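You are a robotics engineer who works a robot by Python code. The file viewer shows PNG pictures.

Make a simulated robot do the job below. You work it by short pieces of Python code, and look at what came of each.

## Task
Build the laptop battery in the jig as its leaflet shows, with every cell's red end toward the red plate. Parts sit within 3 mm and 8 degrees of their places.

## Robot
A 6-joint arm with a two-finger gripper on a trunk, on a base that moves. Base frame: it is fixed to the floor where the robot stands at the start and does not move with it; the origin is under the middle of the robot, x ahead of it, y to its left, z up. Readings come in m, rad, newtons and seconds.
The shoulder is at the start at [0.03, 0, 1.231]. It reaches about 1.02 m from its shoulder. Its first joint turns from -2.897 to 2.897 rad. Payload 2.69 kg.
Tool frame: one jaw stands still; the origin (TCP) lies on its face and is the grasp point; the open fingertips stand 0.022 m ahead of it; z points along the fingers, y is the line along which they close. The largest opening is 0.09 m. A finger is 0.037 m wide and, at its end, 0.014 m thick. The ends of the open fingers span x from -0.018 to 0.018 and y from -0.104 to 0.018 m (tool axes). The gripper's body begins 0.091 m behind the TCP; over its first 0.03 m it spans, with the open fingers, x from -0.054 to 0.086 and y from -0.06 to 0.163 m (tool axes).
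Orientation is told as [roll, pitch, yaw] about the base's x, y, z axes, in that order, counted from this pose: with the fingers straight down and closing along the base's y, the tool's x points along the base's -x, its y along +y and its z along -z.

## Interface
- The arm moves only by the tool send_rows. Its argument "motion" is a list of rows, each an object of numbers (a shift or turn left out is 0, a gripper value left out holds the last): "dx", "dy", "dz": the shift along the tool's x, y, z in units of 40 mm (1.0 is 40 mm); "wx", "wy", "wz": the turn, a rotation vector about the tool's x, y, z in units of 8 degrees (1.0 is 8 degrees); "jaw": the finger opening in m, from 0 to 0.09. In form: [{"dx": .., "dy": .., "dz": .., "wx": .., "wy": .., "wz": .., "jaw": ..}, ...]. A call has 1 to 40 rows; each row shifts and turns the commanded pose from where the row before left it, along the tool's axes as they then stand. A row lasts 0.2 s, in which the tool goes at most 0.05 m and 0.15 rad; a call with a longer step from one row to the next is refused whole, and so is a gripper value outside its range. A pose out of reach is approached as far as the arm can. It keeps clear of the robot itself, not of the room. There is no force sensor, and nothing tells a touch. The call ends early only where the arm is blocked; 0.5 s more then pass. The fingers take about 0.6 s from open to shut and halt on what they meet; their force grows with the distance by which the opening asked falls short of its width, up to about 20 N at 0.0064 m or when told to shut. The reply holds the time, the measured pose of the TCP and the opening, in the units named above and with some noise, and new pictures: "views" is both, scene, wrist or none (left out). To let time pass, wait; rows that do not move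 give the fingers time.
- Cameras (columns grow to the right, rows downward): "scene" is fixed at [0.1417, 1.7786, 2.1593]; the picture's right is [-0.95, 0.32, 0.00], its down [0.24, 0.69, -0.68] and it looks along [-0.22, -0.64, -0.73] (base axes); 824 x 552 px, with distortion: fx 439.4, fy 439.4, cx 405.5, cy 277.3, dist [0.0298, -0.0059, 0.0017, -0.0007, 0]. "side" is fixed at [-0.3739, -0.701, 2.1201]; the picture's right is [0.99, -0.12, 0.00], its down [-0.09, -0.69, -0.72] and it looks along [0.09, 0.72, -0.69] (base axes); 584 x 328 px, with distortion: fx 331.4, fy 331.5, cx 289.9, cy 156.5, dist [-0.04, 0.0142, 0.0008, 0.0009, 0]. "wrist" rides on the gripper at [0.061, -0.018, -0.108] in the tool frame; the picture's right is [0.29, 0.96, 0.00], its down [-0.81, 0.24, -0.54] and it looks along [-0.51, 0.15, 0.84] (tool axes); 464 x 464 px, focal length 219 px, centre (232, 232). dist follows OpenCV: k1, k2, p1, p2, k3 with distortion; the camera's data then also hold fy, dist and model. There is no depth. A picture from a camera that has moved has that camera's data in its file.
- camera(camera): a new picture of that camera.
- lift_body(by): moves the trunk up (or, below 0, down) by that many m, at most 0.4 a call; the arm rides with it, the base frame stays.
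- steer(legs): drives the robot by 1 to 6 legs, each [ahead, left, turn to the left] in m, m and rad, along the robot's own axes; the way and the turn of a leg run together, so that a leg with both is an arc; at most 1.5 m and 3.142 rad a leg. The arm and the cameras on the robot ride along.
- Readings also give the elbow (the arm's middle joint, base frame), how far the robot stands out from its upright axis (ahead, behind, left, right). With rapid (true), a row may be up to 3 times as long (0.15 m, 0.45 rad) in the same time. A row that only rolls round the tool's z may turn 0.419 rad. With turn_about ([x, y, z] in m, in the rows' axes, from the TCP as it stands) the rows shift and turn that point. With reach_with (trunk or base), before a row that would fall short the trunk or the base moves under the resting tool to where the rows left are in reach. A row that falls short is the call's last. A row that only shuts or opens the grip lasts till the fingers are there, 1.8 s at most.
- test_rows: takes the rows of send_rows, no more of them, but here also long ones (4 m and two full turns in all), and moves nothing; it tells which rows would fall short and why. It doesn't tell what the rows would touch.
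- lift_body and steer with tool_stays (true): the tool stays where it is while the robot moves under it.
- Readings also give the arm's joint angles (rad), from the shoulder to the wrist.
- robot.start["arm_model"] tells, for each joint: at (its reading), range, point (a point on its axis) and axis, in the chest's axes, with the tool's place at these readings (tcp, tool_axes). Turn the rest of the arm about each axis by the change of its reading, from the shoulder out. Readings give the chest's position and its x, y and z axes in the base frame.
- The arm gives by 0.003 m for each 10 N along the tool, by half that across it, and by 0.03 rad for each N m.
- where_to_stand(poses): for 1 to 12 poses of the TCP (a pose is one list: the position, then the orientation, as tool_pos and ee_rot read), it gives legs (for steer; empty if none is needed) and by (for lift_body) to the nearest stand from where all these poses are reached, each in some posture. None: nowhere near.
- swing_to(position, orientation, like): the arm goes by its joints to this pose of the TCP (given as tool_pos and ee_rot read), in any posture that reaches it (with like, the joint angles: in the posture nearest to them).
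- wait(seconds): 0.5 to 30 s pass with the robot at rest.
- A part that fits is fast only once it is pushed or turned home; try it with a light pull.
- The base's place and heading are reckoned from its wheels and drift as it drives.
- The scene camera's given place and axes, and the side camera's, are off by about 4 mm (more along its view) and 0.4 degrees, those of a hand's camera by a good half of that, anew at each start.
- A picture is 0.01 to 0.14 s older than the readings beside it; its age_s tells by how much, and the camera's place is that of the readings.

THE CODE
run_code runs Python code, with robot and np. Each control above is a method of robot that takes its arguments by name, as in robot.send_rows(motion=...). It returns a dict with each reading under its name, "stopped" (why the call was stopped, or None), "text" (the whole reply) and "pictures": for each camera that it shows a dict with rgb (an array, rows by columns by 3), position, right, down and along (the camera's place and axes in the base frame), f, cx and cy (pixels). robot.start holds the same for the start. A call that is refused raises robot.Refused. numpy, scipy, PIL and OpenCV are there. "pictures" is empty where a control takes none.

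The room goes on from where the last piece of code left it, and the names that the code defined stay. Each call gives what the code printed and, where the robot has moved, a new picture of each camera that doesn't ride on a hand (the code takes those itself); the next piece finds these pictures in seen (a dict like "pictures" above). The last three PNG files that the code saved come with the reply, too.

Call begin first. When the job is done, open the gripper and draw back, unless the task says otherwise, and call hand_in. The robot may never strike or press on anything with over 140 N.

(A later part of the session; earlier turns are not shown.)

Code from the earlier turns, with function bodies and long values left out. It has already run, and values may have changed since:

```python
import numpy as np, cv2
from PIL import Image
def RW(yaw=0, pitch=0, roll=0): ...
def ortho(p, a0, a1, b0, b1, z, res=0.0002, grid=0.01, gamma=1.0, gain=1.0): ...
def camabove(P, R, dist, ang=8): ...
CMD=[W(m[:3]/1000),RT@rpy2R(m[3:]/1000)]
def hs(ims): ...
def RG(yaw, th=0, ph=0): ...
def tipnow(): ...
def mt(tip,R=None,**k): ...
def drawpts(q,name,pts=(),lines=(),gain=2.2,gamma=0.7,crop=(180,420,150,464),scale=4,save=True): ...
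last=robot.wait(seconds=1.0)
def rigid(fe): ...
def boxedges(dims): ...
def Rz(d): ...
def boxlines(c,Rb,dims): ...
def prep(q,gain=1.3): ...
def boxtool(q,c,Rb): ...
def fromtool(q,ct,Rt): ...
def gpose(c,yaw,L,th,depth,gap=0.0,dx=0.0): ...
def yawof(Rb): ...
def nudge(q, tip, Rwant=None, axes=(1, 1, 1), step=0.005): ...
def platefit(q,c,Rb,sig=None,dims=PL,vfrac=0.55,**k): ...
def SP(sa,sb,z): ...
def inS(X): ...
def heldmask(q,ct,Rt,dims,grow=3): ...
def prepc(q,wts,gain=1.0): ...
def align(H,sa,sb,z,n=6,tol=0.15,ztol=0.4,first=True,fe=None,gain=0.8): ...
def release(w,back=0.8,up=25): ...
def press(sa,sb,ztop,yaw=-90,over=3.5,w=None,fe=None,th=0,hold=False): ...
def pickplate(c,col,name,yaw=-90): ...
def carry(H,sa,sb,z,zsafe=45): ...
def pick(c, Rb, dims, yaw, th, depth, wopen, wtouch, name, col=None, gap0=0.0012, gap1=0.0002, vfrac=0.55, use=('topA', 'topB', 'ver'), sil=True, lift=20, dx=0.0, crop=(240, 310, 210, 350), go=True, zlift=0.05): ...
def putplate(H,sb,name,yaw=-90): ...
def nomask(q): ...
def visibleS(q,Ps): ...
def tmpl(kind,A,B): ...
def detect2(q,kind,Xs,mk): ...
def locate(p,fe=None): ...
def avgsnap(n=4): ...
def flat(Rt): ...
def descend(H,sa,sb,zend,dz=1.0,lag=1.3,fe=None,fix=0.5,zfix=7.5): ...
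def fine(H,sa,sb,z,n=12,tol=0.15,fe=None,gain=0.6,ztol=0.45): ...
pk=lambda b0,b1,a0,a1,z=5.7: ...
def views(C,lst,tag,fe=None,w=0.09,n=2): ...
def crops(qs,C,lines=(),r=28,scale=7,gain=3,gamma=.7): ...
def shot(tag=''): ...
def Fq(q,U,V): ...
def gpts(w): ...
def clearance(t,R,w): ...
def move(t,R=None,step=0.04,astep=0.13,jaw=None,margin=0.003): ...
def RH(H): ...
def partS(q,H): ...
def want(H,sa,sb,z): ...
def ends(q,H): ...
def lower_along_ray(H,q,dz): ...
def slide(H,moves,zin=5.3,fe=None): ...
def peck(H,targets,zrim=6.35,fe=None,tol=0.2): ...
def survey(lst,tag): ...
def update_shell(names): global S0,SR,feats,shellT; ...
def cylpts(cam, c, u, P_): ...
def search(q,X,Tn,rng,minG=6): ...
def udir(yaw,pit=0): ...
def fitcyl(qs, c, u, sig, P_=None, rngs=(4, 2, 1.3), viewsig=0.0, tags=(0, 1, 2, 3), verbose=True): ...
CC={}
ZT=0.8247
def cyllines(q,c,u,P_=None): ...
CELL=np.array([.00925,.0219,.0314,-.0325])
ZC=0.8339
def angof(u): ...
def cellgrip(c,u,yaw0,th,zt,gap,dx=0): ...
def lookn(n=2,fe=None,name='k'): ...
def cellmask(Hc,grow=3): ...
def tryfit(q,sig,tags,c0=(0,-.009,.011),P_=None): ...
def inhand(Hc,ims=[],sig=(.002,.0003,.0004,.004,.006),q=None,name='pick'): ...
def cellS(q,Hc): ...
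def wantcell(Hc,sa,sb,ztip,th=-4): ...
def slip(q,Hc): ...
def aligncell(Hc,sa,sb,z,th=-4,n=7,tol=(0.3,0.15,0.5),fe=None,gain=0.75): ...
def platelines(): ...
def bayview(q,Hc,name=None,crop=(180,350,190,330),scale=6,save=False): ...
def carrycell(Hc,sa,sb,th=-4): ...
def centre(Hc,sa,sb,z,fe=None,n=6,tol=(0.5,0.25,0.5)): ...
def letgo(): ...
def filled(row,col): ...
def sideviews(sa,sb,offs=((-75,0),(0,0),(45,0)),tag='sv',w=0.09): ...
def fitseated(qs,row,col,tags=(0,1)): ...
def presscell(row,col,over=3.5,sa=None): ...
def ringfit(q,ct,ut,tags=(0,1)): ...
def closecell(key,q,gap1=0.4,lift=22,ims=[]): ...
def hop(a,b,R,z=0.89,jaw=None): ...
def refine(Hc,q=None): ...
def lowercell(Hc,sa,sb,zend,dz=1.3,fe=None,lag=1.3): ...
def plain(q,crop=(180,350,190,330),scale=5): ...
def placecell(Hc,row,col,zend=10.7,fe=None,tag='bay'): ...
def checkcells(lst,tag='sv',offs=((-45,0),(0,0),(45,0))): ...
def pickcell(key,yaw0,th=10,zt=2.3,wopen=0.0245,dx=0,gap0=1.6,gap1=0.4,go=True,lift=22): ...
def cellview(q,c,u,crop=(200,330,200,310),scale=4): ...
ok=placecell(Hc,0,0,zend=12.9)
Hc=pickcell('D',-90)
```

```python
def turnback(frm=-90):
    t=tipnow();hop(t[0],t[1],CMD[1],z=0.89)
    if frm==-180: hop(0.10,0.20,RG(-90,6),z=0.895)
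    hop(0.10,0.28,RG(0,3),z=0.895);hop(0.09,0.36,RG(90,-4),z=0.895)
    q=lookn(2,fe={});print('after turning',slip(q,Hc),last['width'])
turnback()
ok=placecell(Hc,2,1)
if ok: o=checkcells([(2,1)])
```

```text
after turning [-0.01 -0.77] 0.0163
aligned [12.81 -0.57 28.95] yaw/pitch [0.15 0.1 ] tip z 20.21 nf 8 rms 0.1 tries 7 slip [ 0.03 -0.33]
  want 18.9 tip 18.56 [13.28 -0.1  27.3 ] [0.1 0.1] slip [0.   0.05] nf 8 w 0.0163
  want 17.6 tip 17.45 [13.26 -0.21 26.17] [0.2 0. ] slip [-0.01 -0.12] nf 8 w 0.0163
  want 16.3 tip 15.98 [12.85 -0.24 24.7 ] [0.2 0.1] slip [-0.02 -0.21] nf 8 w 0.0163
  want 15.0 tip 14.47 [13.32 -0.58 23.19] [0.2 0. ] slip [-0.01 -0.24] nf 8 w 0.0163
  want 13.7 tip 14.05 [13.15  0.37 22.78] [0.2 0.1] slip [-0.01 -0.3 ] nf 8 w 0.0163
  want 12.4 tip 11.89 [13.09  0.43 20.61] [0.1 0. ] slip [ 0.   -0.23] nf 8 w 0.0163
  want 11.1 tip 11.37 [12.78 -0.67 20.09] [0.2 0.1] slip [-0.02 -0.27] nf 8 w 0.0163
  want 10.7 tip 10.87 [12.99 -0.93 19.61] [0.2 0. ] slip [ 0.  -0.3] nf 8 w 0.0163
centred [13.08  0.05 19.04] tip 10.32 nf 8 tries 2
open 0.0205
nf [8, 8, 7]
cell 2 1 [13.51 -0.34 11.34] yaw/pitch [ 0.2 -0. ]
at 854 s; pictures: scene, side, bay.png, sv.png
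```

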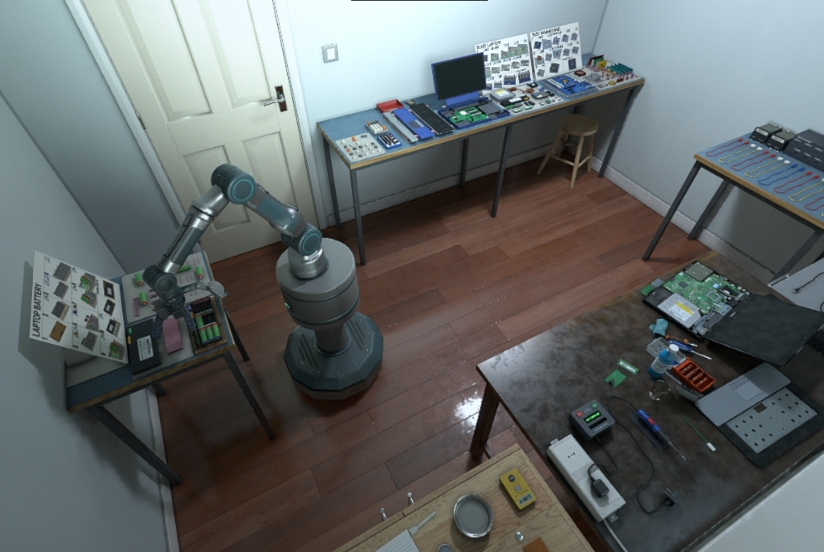

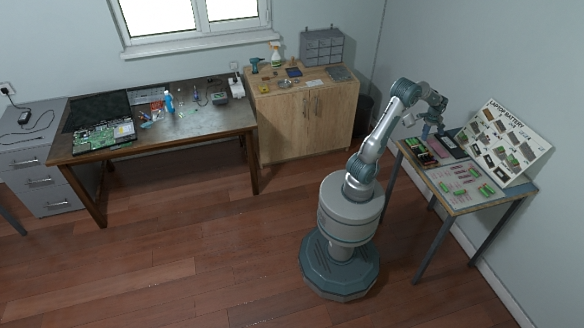

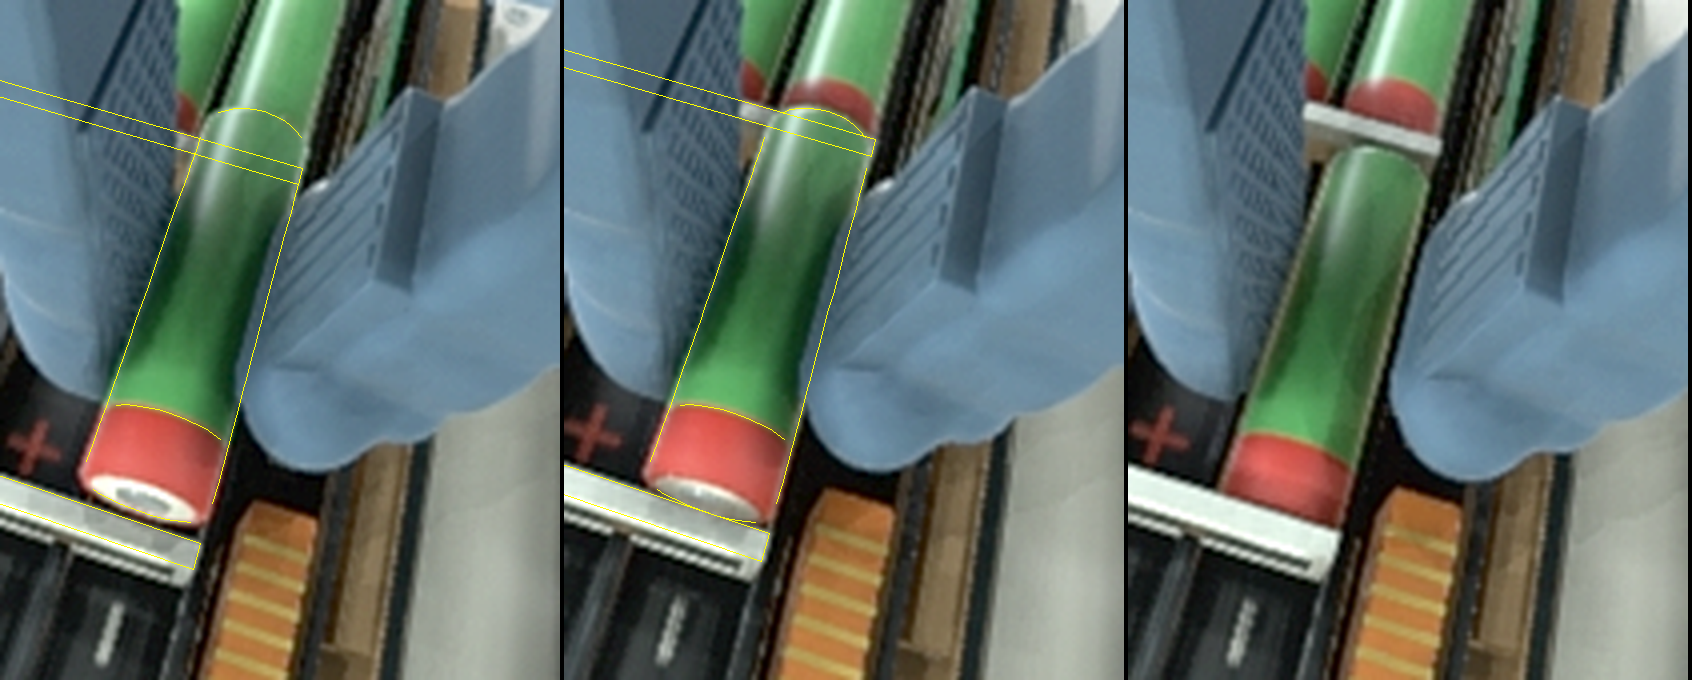

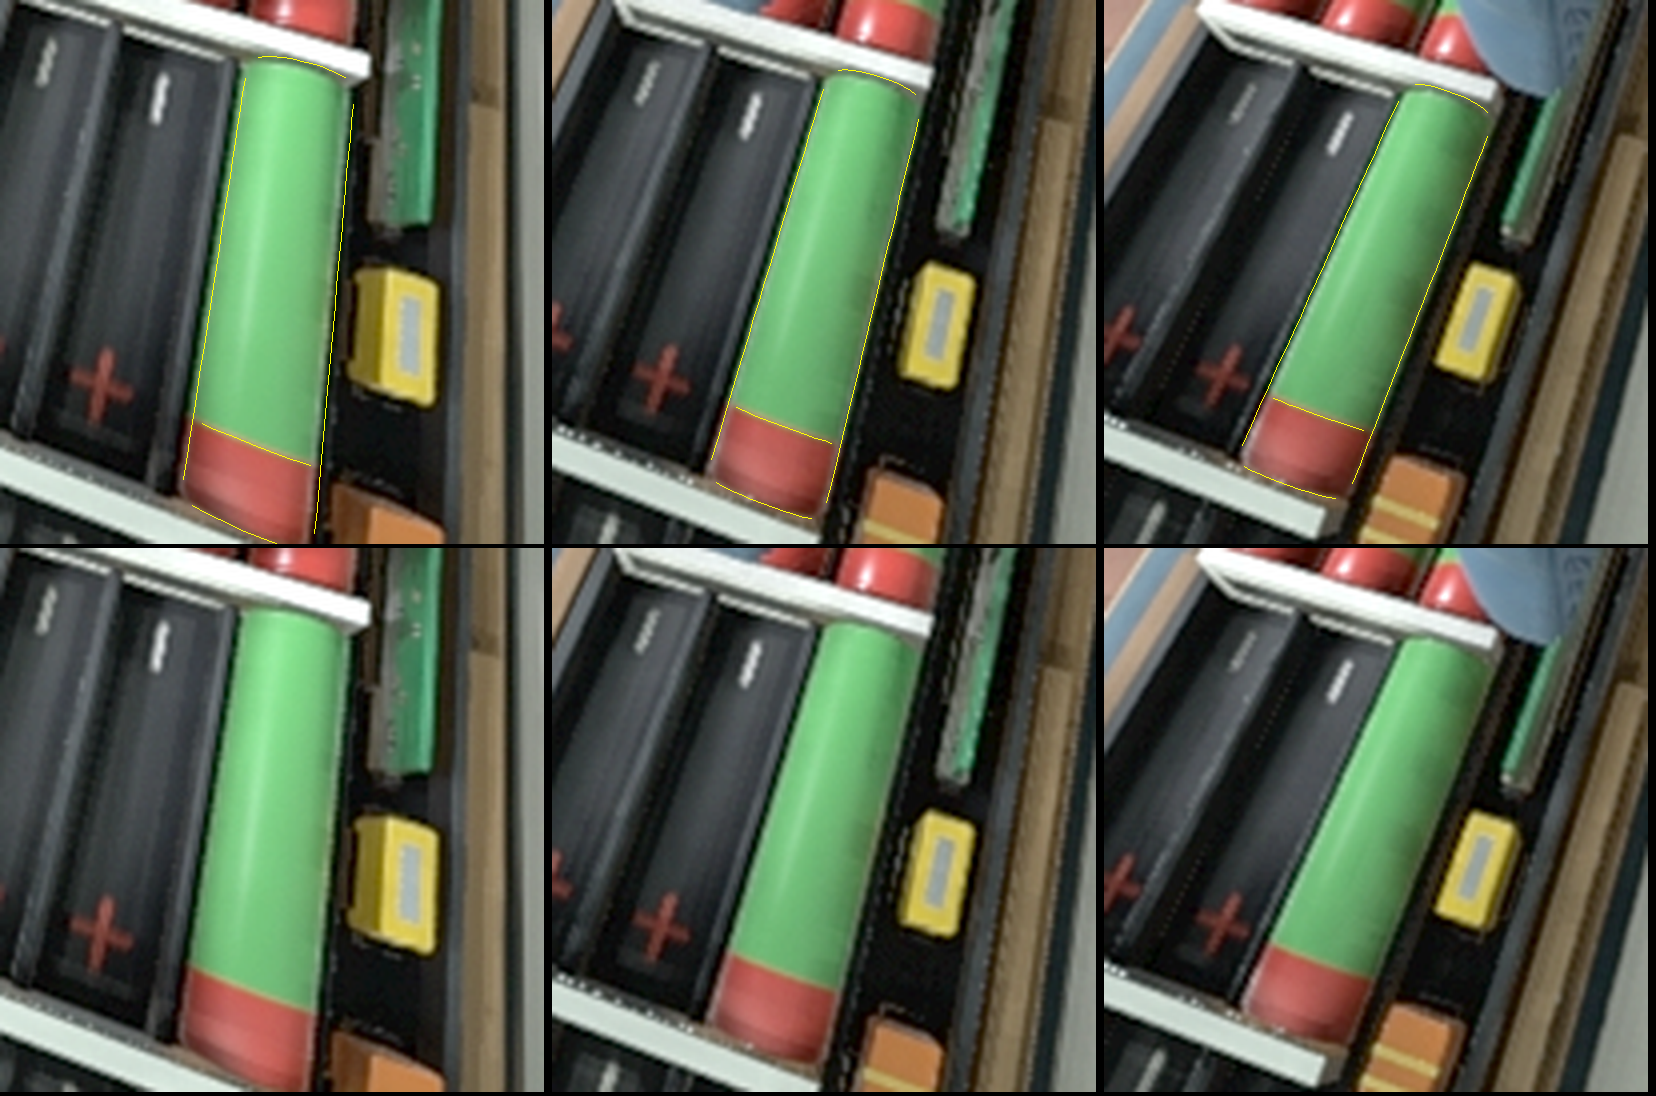

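```python
presscell(2,1)
def turnto(a,b,yaw):
    hop(0.10,0.36,RG(90,10),z=0.895,jaw=0.0245)
    hop(0.10,0.29,RG(0,10),z=0.895)
    if yaw==-180: hop(0.10,0.2,RG(-90,10),z=0.895)
    hop(a,b,RG(yaw,10),z=0.89);print(last['joint angles'])
turnto(0.058,0.153,-90)
Hc=pickcell('H',-90)
```

```text
pressed: tip at z 17.73 (nominal top 18.7), nf 9
[0.326, 0.138, 0.0, 2.131, 0.087, 0.709, 1.18]
  c [ 46.13 151.86 833.9 ] red toward 89.66 pitch 0.0 shape [  9.25  21.9   31.4  -32.5 ] n 56
  c [ 46.81 152.29 833.9 ] red toward 89.77 pitch 0.0 shape [  9.25  21.9   31.4  -32.5 ] n 77
  c [ 46.14 152.16 833.9 ] red toward 89.8 pitch 0.0 shape [  9.25  21.9   31.4  -32.5 ] n 64
cell in tool [  0.18 -11.38  11.01] tip above tray 2.03 nf 0
widths 0.0173 0.0161
closed [-0.28 -8.67 11.61] green -0.09 lifted [-0.24 -9.11 11.53] green -0.02 w 0.0161
refined [-0.35 -8.8  11.93]
at 875 s; pictures: scene, side, pick.png
```

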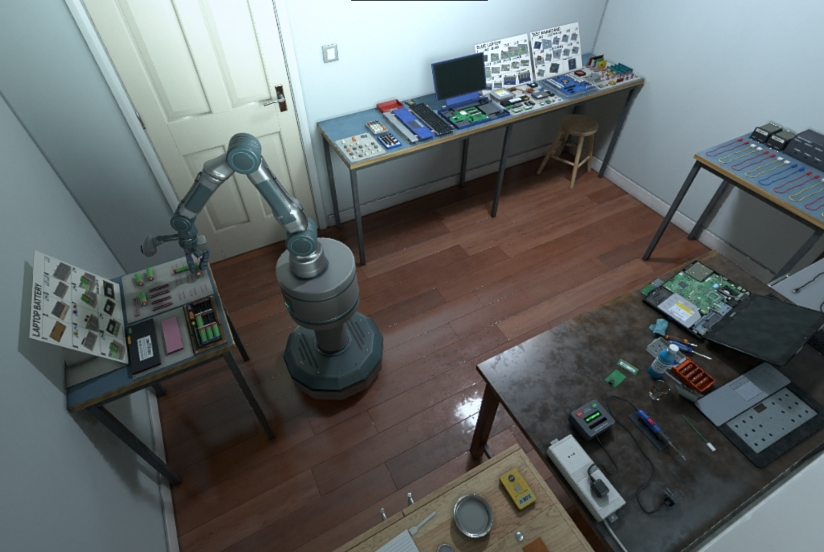

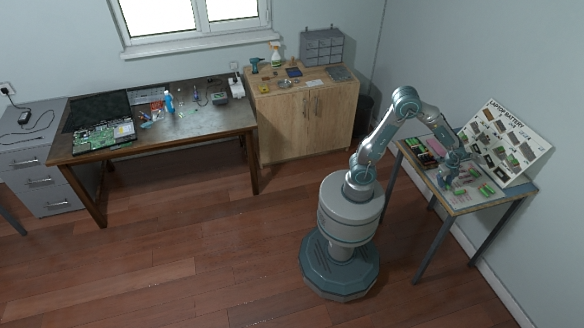

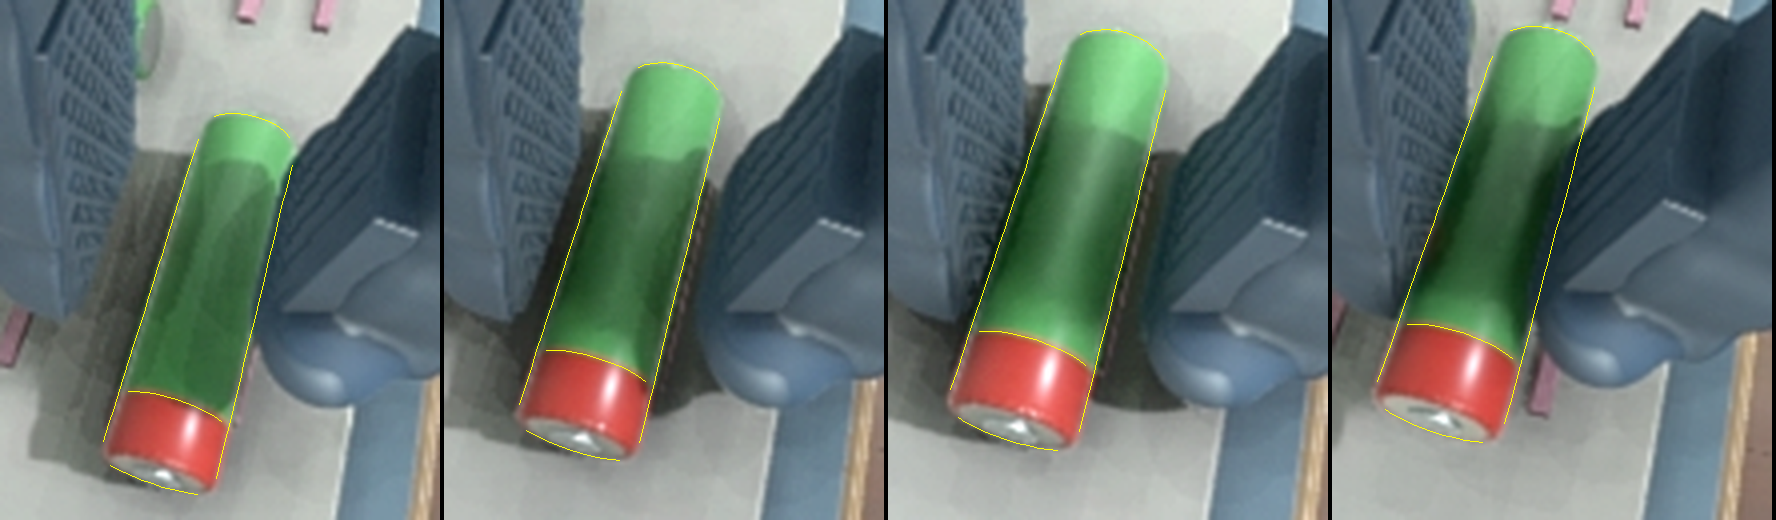

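```python
turnback()
ok=placecell(Hc,1,1)
if ok: o=checkcells([(1,1),(2,1)])
```

```text
after turning [0.59 1.33] 0.0157
aligned [-9.05 -0.03 28.49] yaw/pitch [-0.07  0.11] tip z 19.51 nf 7 rms 0.17 tries 7 slip [0.6  1.15]
  want 18.2 tip 18.06 [-9.38  0.22 27.05] [-0.1  0.1] slip [ 0.   -0.32] nf 7 w 0.0157
  want 16.9 tip 17.65 [-9.09 -0.05 26.63] [-0.1  0.1] slip [ 0.   -0.42] nf 7 w 0.0157
  want 15.6 tip 16.15 [-9.1  -0.16 25.12] [-0.1  0. ] slip [-0.01 -0.43] nf 7 w 0.0157
  want 14.3 tip 14.58 [-9.25 -0.06 23.56] [-0.1  0.2] slip [-0.02 -0.47] nf 7 w 0.0157
  want 13.0 tip 13.16 [-9.83  0.   22.15] [-0.1  0.1] slip [-0.02 -0.46] nf 7 w 0.0157
  want 11.7 tip 12.86 [-9.48 -0.27 21.84] [-0.1  0.1] slip [-0.02 -0.45] nf 7 w 0.0157
  want 10.7 tip 11.35 [-8.98 -0.58 20.33] [-0.   0.1] slip [-0.02 -0.53] nf 7 w 0.0157
centred [-9.08  0.17 20.02] tip 11.02 nf 7 tries 6
open 0.0204
nf [5, 6, 5]
cell 1 1 [-9.29 -0.04 10.78] yaw/pitch [ 0.1 -0. ]
cell 2 1 [13.32 -0.24 10.82] yaw/pitch [ 0.2 -0.1]
at 900 s; pictures: scene, side, bay.png, sv.png
```

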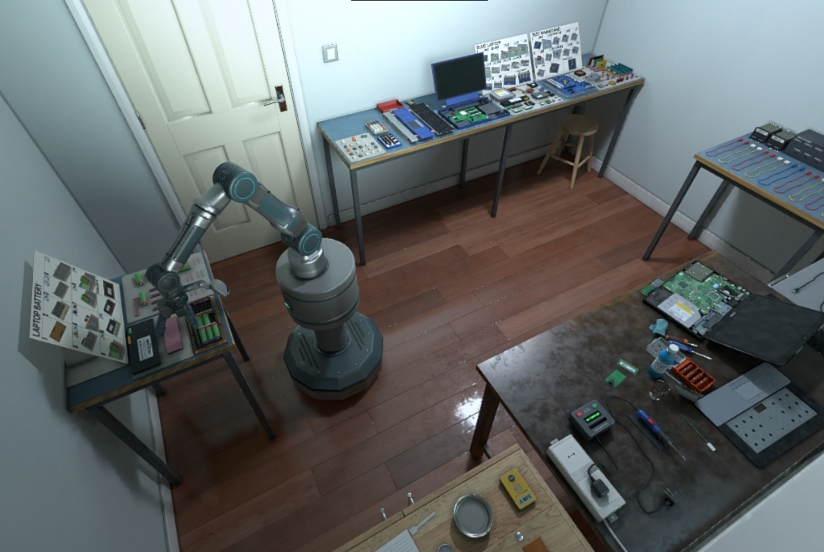

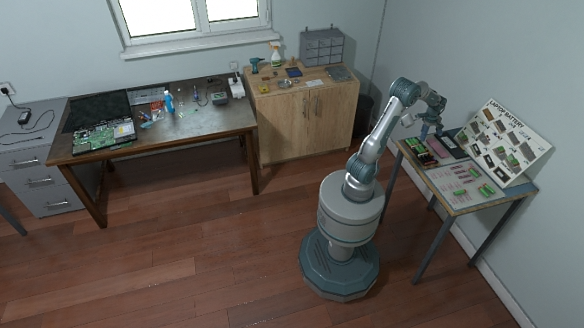

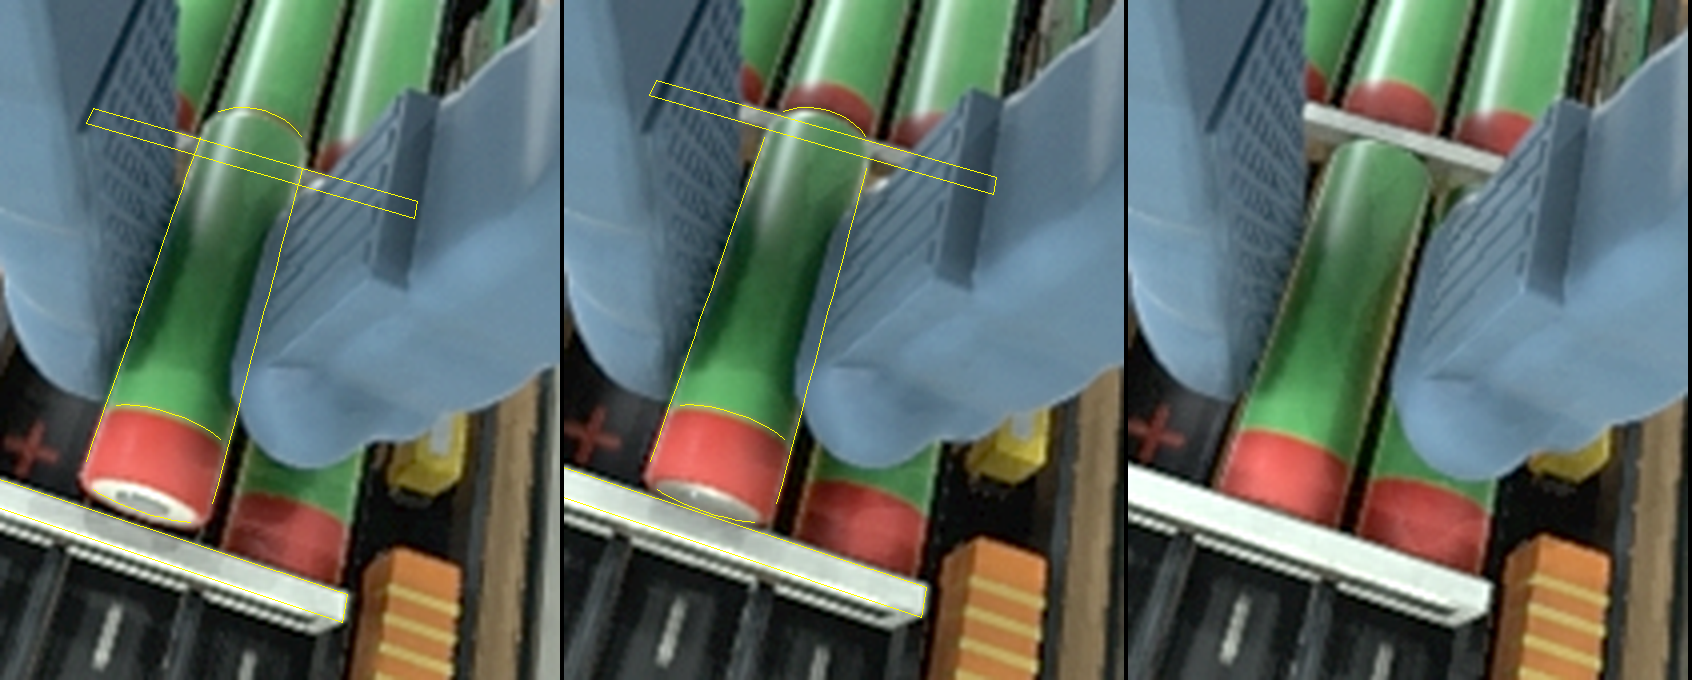

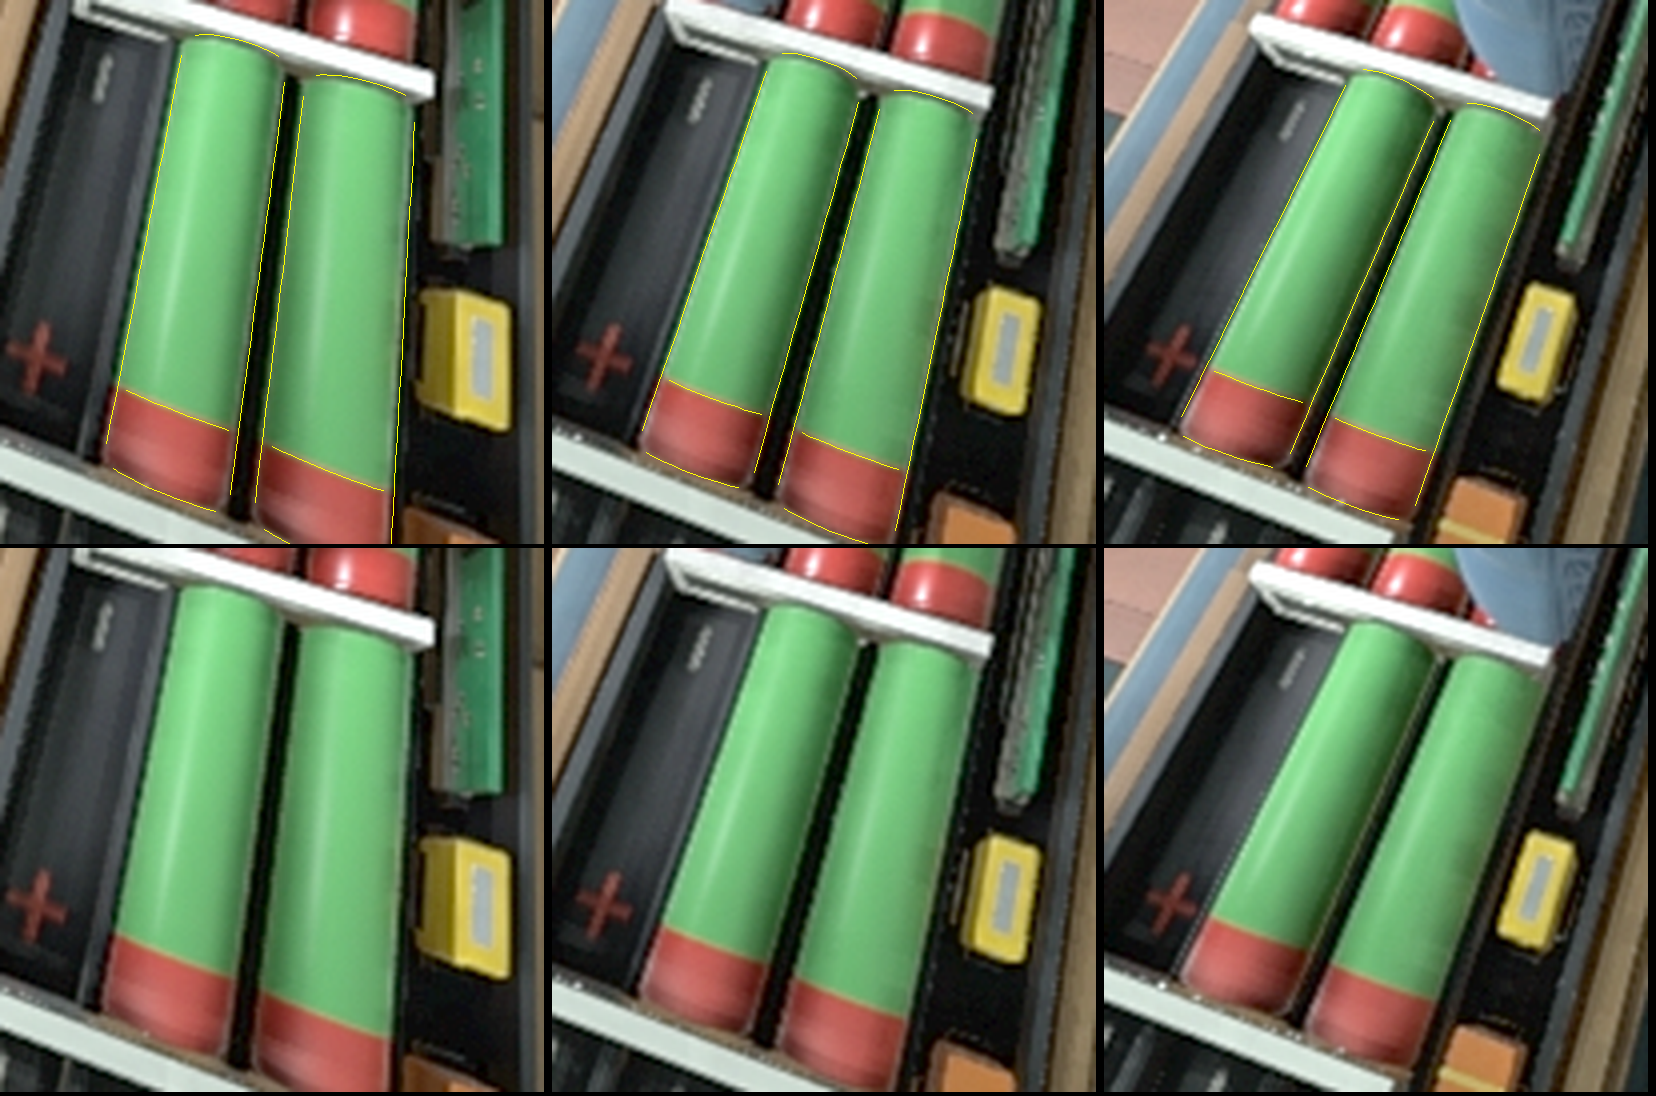

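```python
presscell(1,1)
turnto(0.105,0.09,-180)
Hc=pickcell('F',-180,th=10.5,zt=2.0)
```

```text
pressed: tip at z 17.64 (nominal top 18.7), nf 7
[0.304, 0.337, 0.0, 1.847, -0.202, 0.918, 2.955]
  c [105.55  98.91 833.9 ] red toward -0.41 pitch -0.0 shape [  9.25  21.9   31.4  -32.5 ] n 64
  c [105.6   98.46 833.9 ] red toward 0.37 pitch 0.0 shape [  9.25  21.9   31.4  -32.5 ] n 77
  c [106.58  98.39 833.9 ] red toward 1.08 pitch 0.0 shape [  9.25  21.9   31.4  -32.5 ] n 57
cell in tool [ -0.12 -11.29  10.91] tip above tray 1.96 nf 0
widths 0.0171 0.0162
closed [-0.2  -8.74 11.23] green 0.43 lifted [-0.21 -8.75 11.23] green 0.04 w 0.0162
refined [-0.34 -8.8  11.6 ]
at 925 s; pictures: scene, side, pick.png
```

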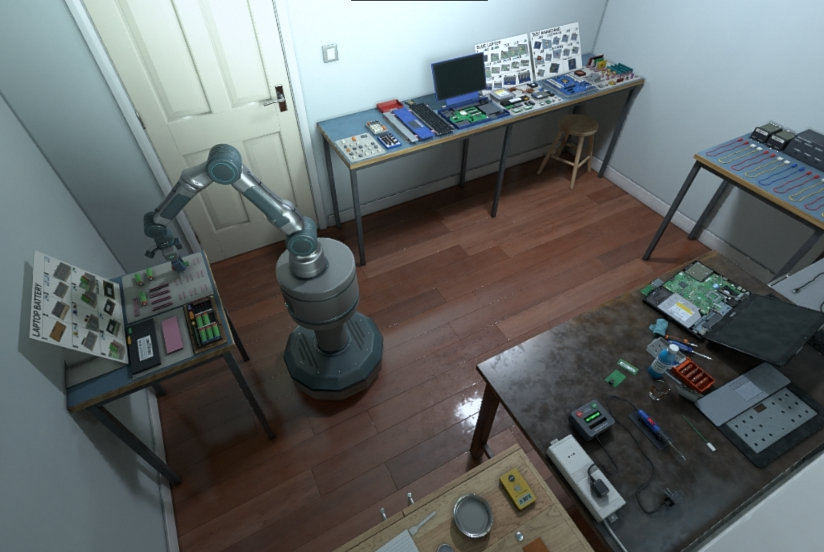

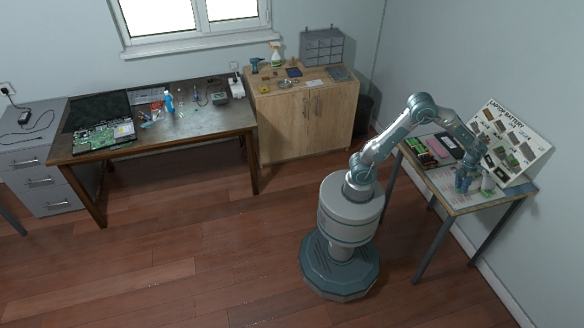

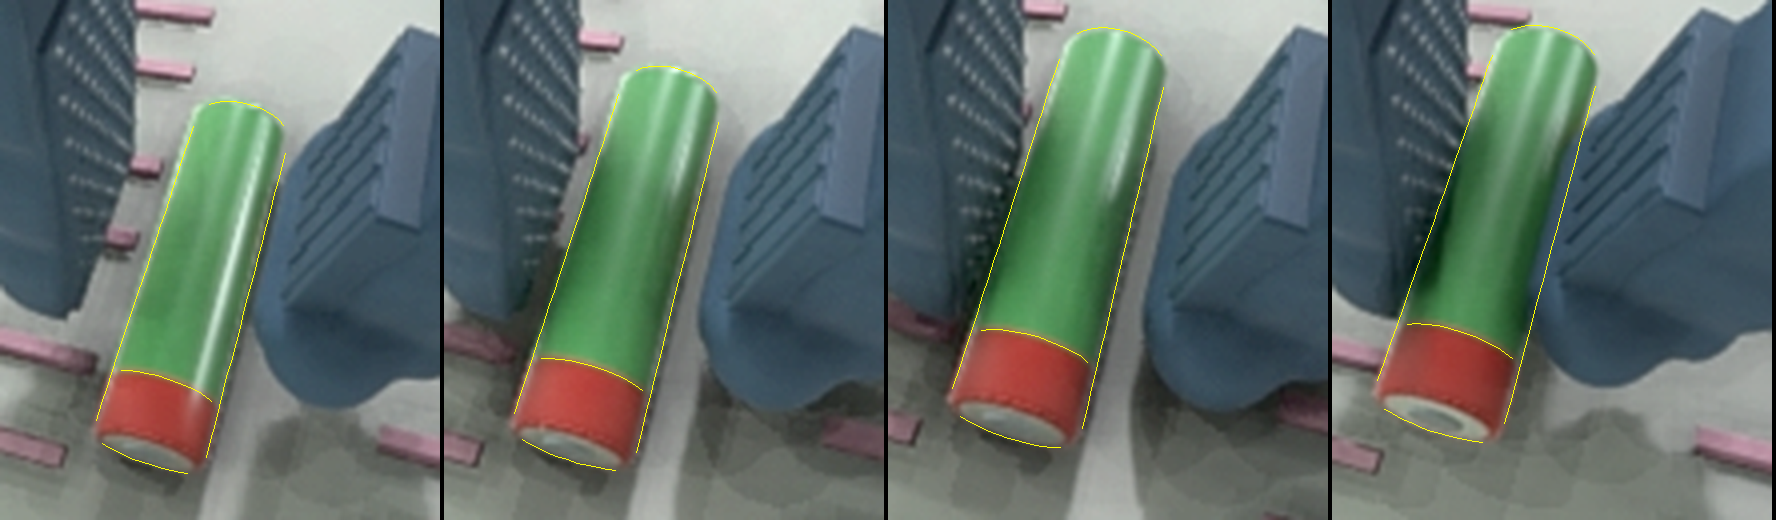

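```python
def slowturn(yaws,a=0.095,b=0.17,z=0.853,th=6):
    t=tipnow();mt([t[0],t[1],z],step=0.01)
    for y in yaws:
        mt([a,b,z],RG(y,th),step=0.015,astep=0.07)
        q=lookn(2,fe={});s=slip(q,Hc);print('yaw',y,'slip',s,last['width'])
        if abs(s[0])>0.5: return False
    return True
okt=slowturn([-135,-90,0,90])
```

```text
yaw -135 slip [-0.07  0.47] 0.0162
yaw -90 slip [-0.    0.38] 0.0162
yaw 0 slip [-0.    0.37] 0.0162
yaw 90 slip [-0.04  0.58] 0.0162
at 942 s; pictures: scene, side
```

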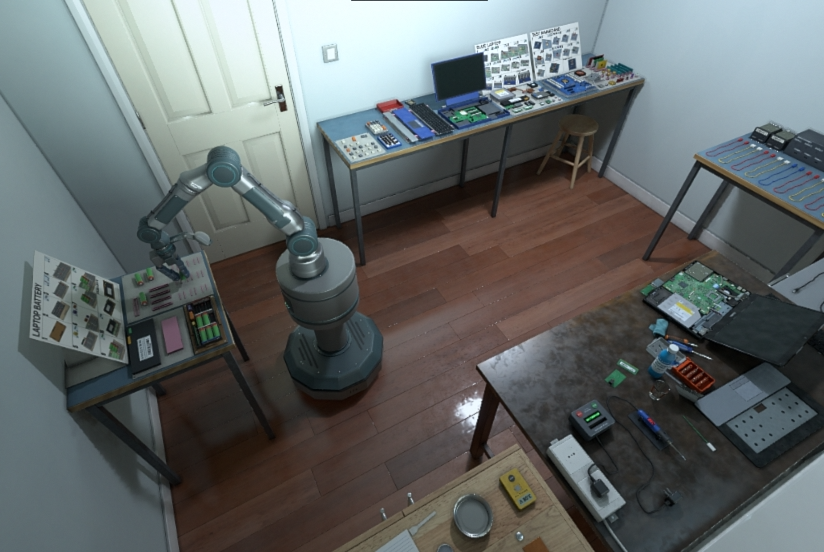

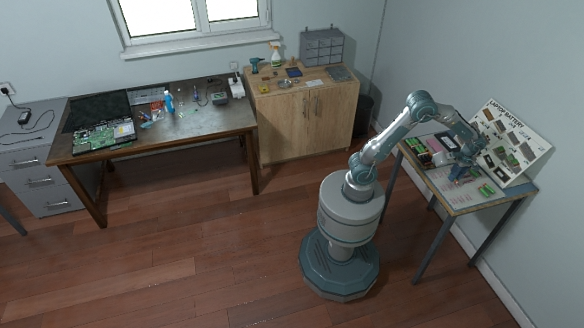

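```python
def carrycell(Hc,sa,sb,th=-4):
    t=tipnow();mt([t[0],t[1],0.875],step=0.01)
    tip,Rw=wantcell(Hc,sa,sb,43,th);mt(tip,Rw,step=0.018,astep=0.07)
    tip,Rw=wantcell(Hc,sa,sb,27,th);mt(tip,Rw,step=0.008)
    s=slip(lookn(2,fe={}),Hc)
    if abs(s[0])>0.2: Hc['c']=Hc['c']+[0,0,s[0]/330];print('crept',s,'-> z',Hc['c'][2])
ok=placecell(Hc,0,1,zend=11.1)
if ok: o=checkcells([(0,1),(1,1),(2,1)])
```

```text
aligned [-31.58  -0.4   29.08] yaw/pitch [ 0.27 -0.08] tip z 19.81 nf 6 rms 0.23 tries 7 slip [-0.01  0.25]
  want 18.5 tip 18.44 [-32.14  -0.33  27.71] [ 0.2 -0. ] slip [ 0.01 -0.05] nf 6 w 0.0162
  want 17.2 tip 16.73 [-31.35  -0.42  26.01] [ 0.2 -0. ] slip [ 0.01 -0.17] nf 6 w 0.0162
  want 15.9 tip 16.46 [-31.46   0.59  25.74] [ 0.3 -0. ] slip [ 0.   -0.05] nf 6 w 0.0162
  want 14.6 tip 14.59 [-31.43   0.29  23.86] [0.3 0. ] slip [ 0.02 -0.16] nf 6 w 0.0162
  want 13.3 tip 13.25 [-30.84  -0.11  22.51] [ 0.2 -0.1] slip [-0.01 -0.19] nf 6 w 0.0162
  want 12.0 tip 12.08 [-31.51   0.04  21.36] [ 0.3 -0. ] slip [ 0.01 -0.17] nf 6 w 0.0162
  want 11.1 tip 11.60 [-31.11  -0.31  20.88] [ 0.3 -0. ] slip [-0.01 -0.18] nf 6 w 0.0162
centred [-31.1   -0.32  20.87] tip 11.59 nf 6 tries 1
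open 0.0198
nf [3, 4, 4]
cell 0 1 [-30.37  -0.01  11.55] yaw/pitch [-0.1 -0. ]
cell 1 1 [-9.44  0.01 10.23] yaw/pitch [ 0.1 -0.1]
cell 2 1 [13.37 -0.16 10.49] yaw/pitch [ 0.2 -0.2]
at 960 s; pictures: scene, side, bay.png, sv.png
```

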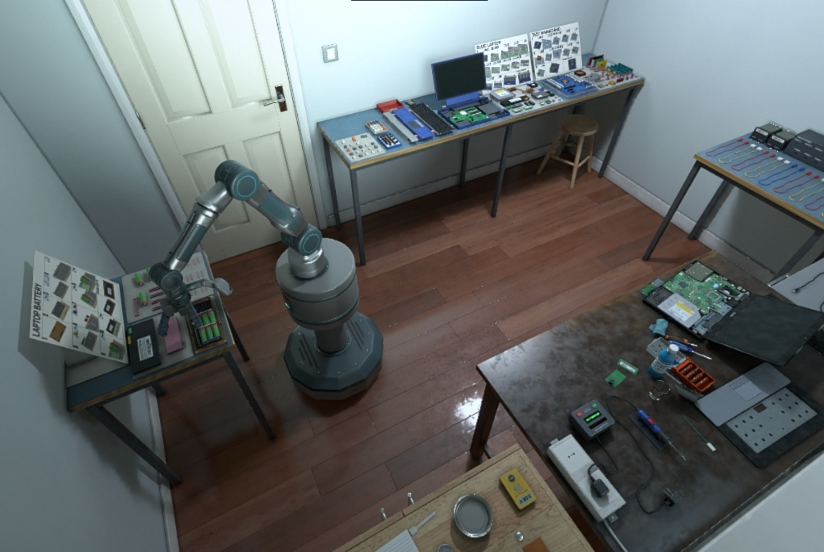

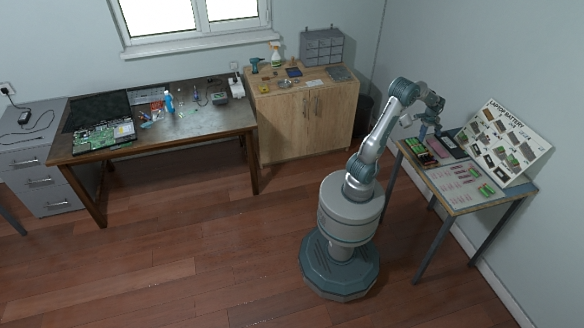

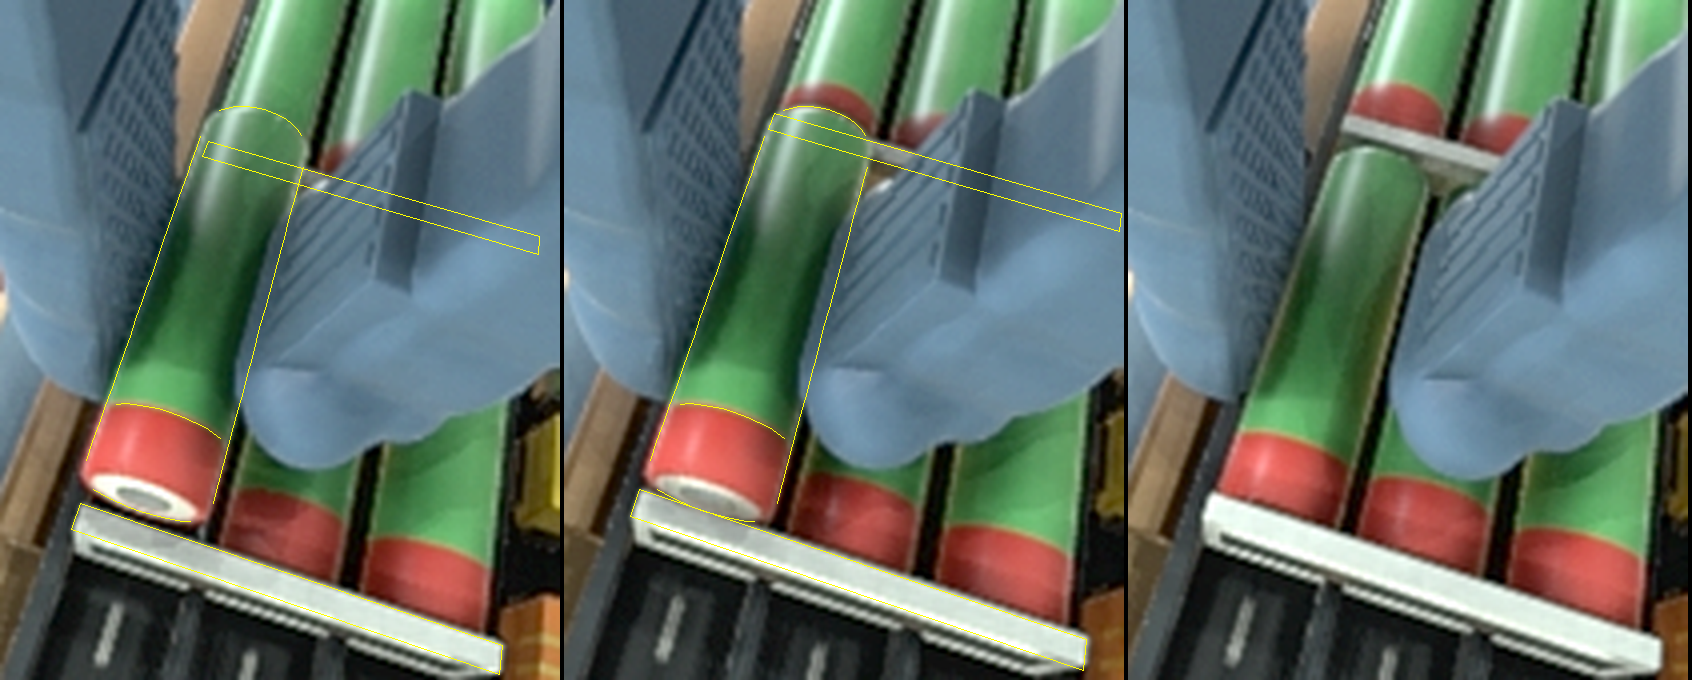

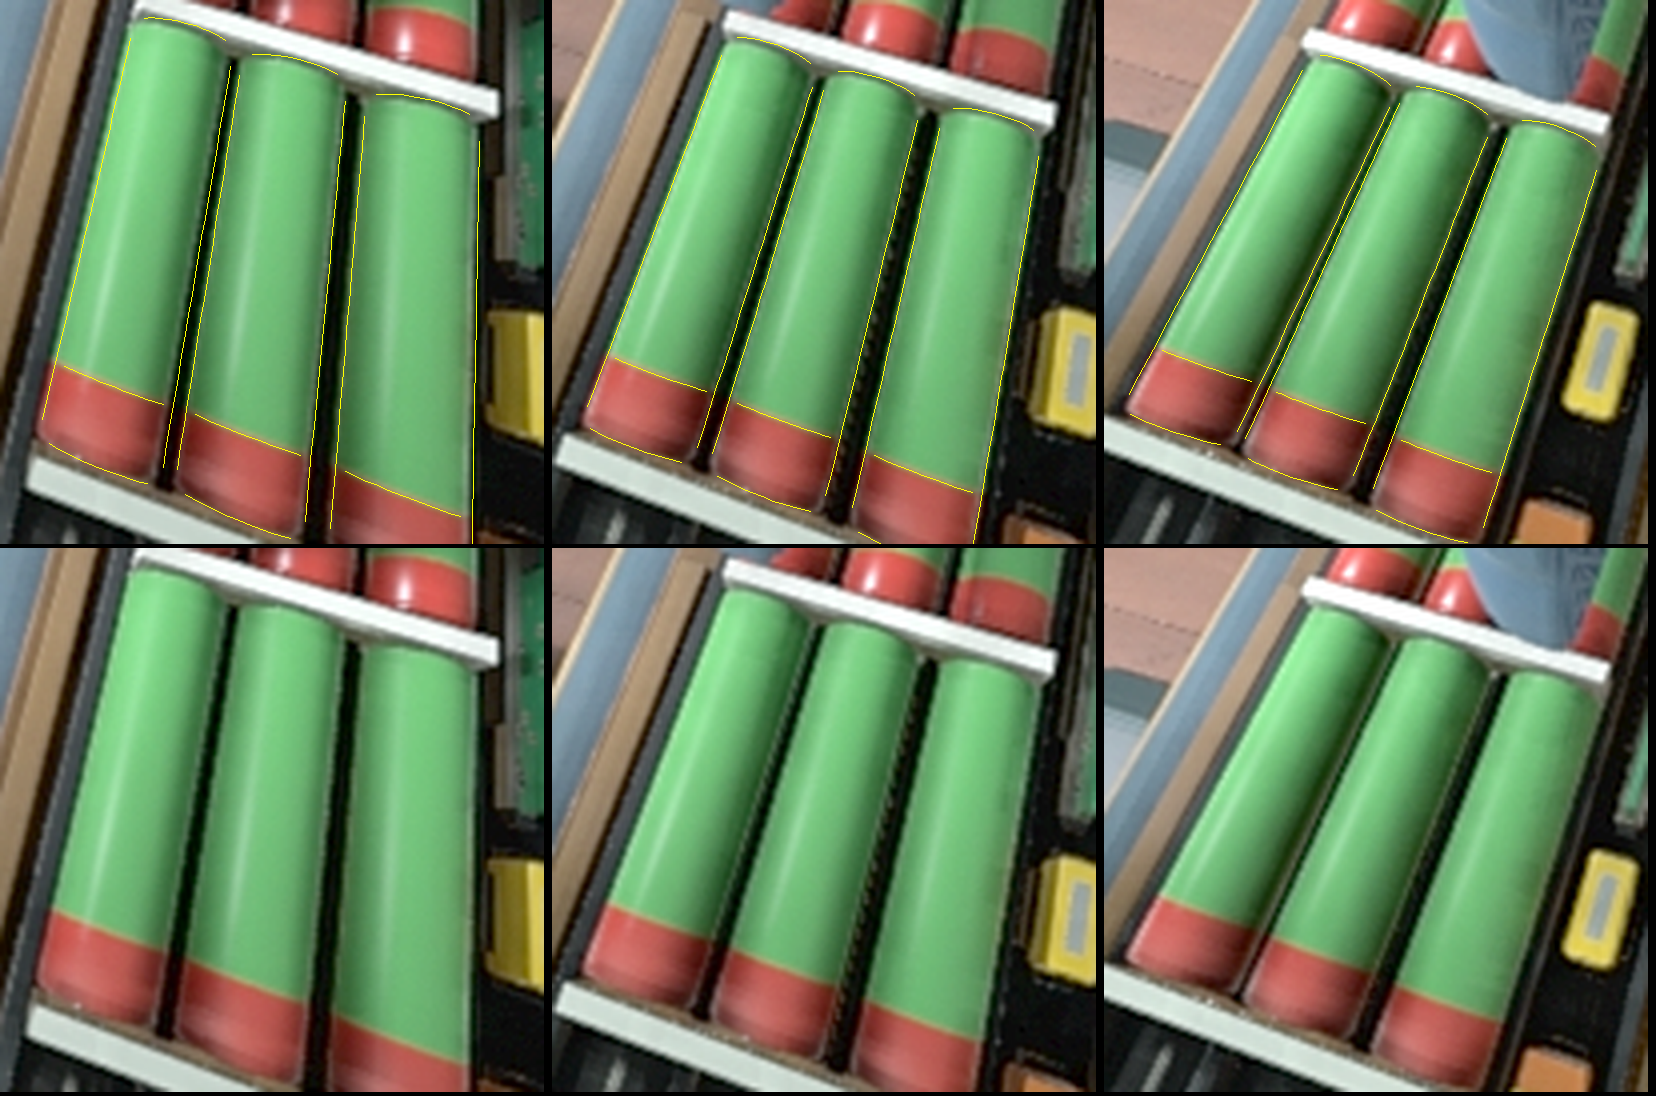

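```python
presscell(0,1)
hop(0.08,0.36,RW(90),z=0.89,jaw=0.09)
nm=survey([(90,0,[0.07,0.345],0.18),(90,0,[0.05,0.32],0.17),(90,0,[0.10,0.33],0.17),(0,0,[0.075,0.345],0.19),(0,0,[0.075,0.37],0.19)],'w')
update_shell(nm)
hop(0.20,0.19,RW(0),z=0.90)
qs=[]
for P_ in([0.25,0.17,0.834],[0.25,0.09,0.834],[0.21,0.12,0.834]):
    move(camabove(P_,RW(0),0.19,8),RW(0));qs.append(lookn(2))
for k in'ABC':
    print(k,end='');CC[k]=fitcyl(qs,np.r_[CC[k][0][:2],ZC],CC[k][1],[.002,.002,.0003,.04,0,0,0,0,0],viewsig=0.0003)
ortho(qs[2],0.15,0.32,0.02,0.28,0.834,res=0.00025,gain=1.2).save('abc.png')
```

```text
pressed: tip at z 18.28 (nominal top 18.7), nf 5
shell moved [ 0.05  0.04 -0.02] 0.15 now [ 79.07 424.18 832.14] -0.15 46
A  c [264.89 195.9  833.53] red toward 93.83 pitch -0.0 shape [  9.25  21.9   31.4  -32.5 ] n 202
B  c [268.29  77.31 833.42] red toward 97.88 pitch 0.0 shape [  9.25  21.9   31.4  -32.5 ] n 231
C  c [226.35  66.47 833.42] red toward 91.65 pitch 0.0 shape [  9.25  21.9   31.4  -32.5 ] n 228
at 978 s; pictures: scene, side, abc.png
```

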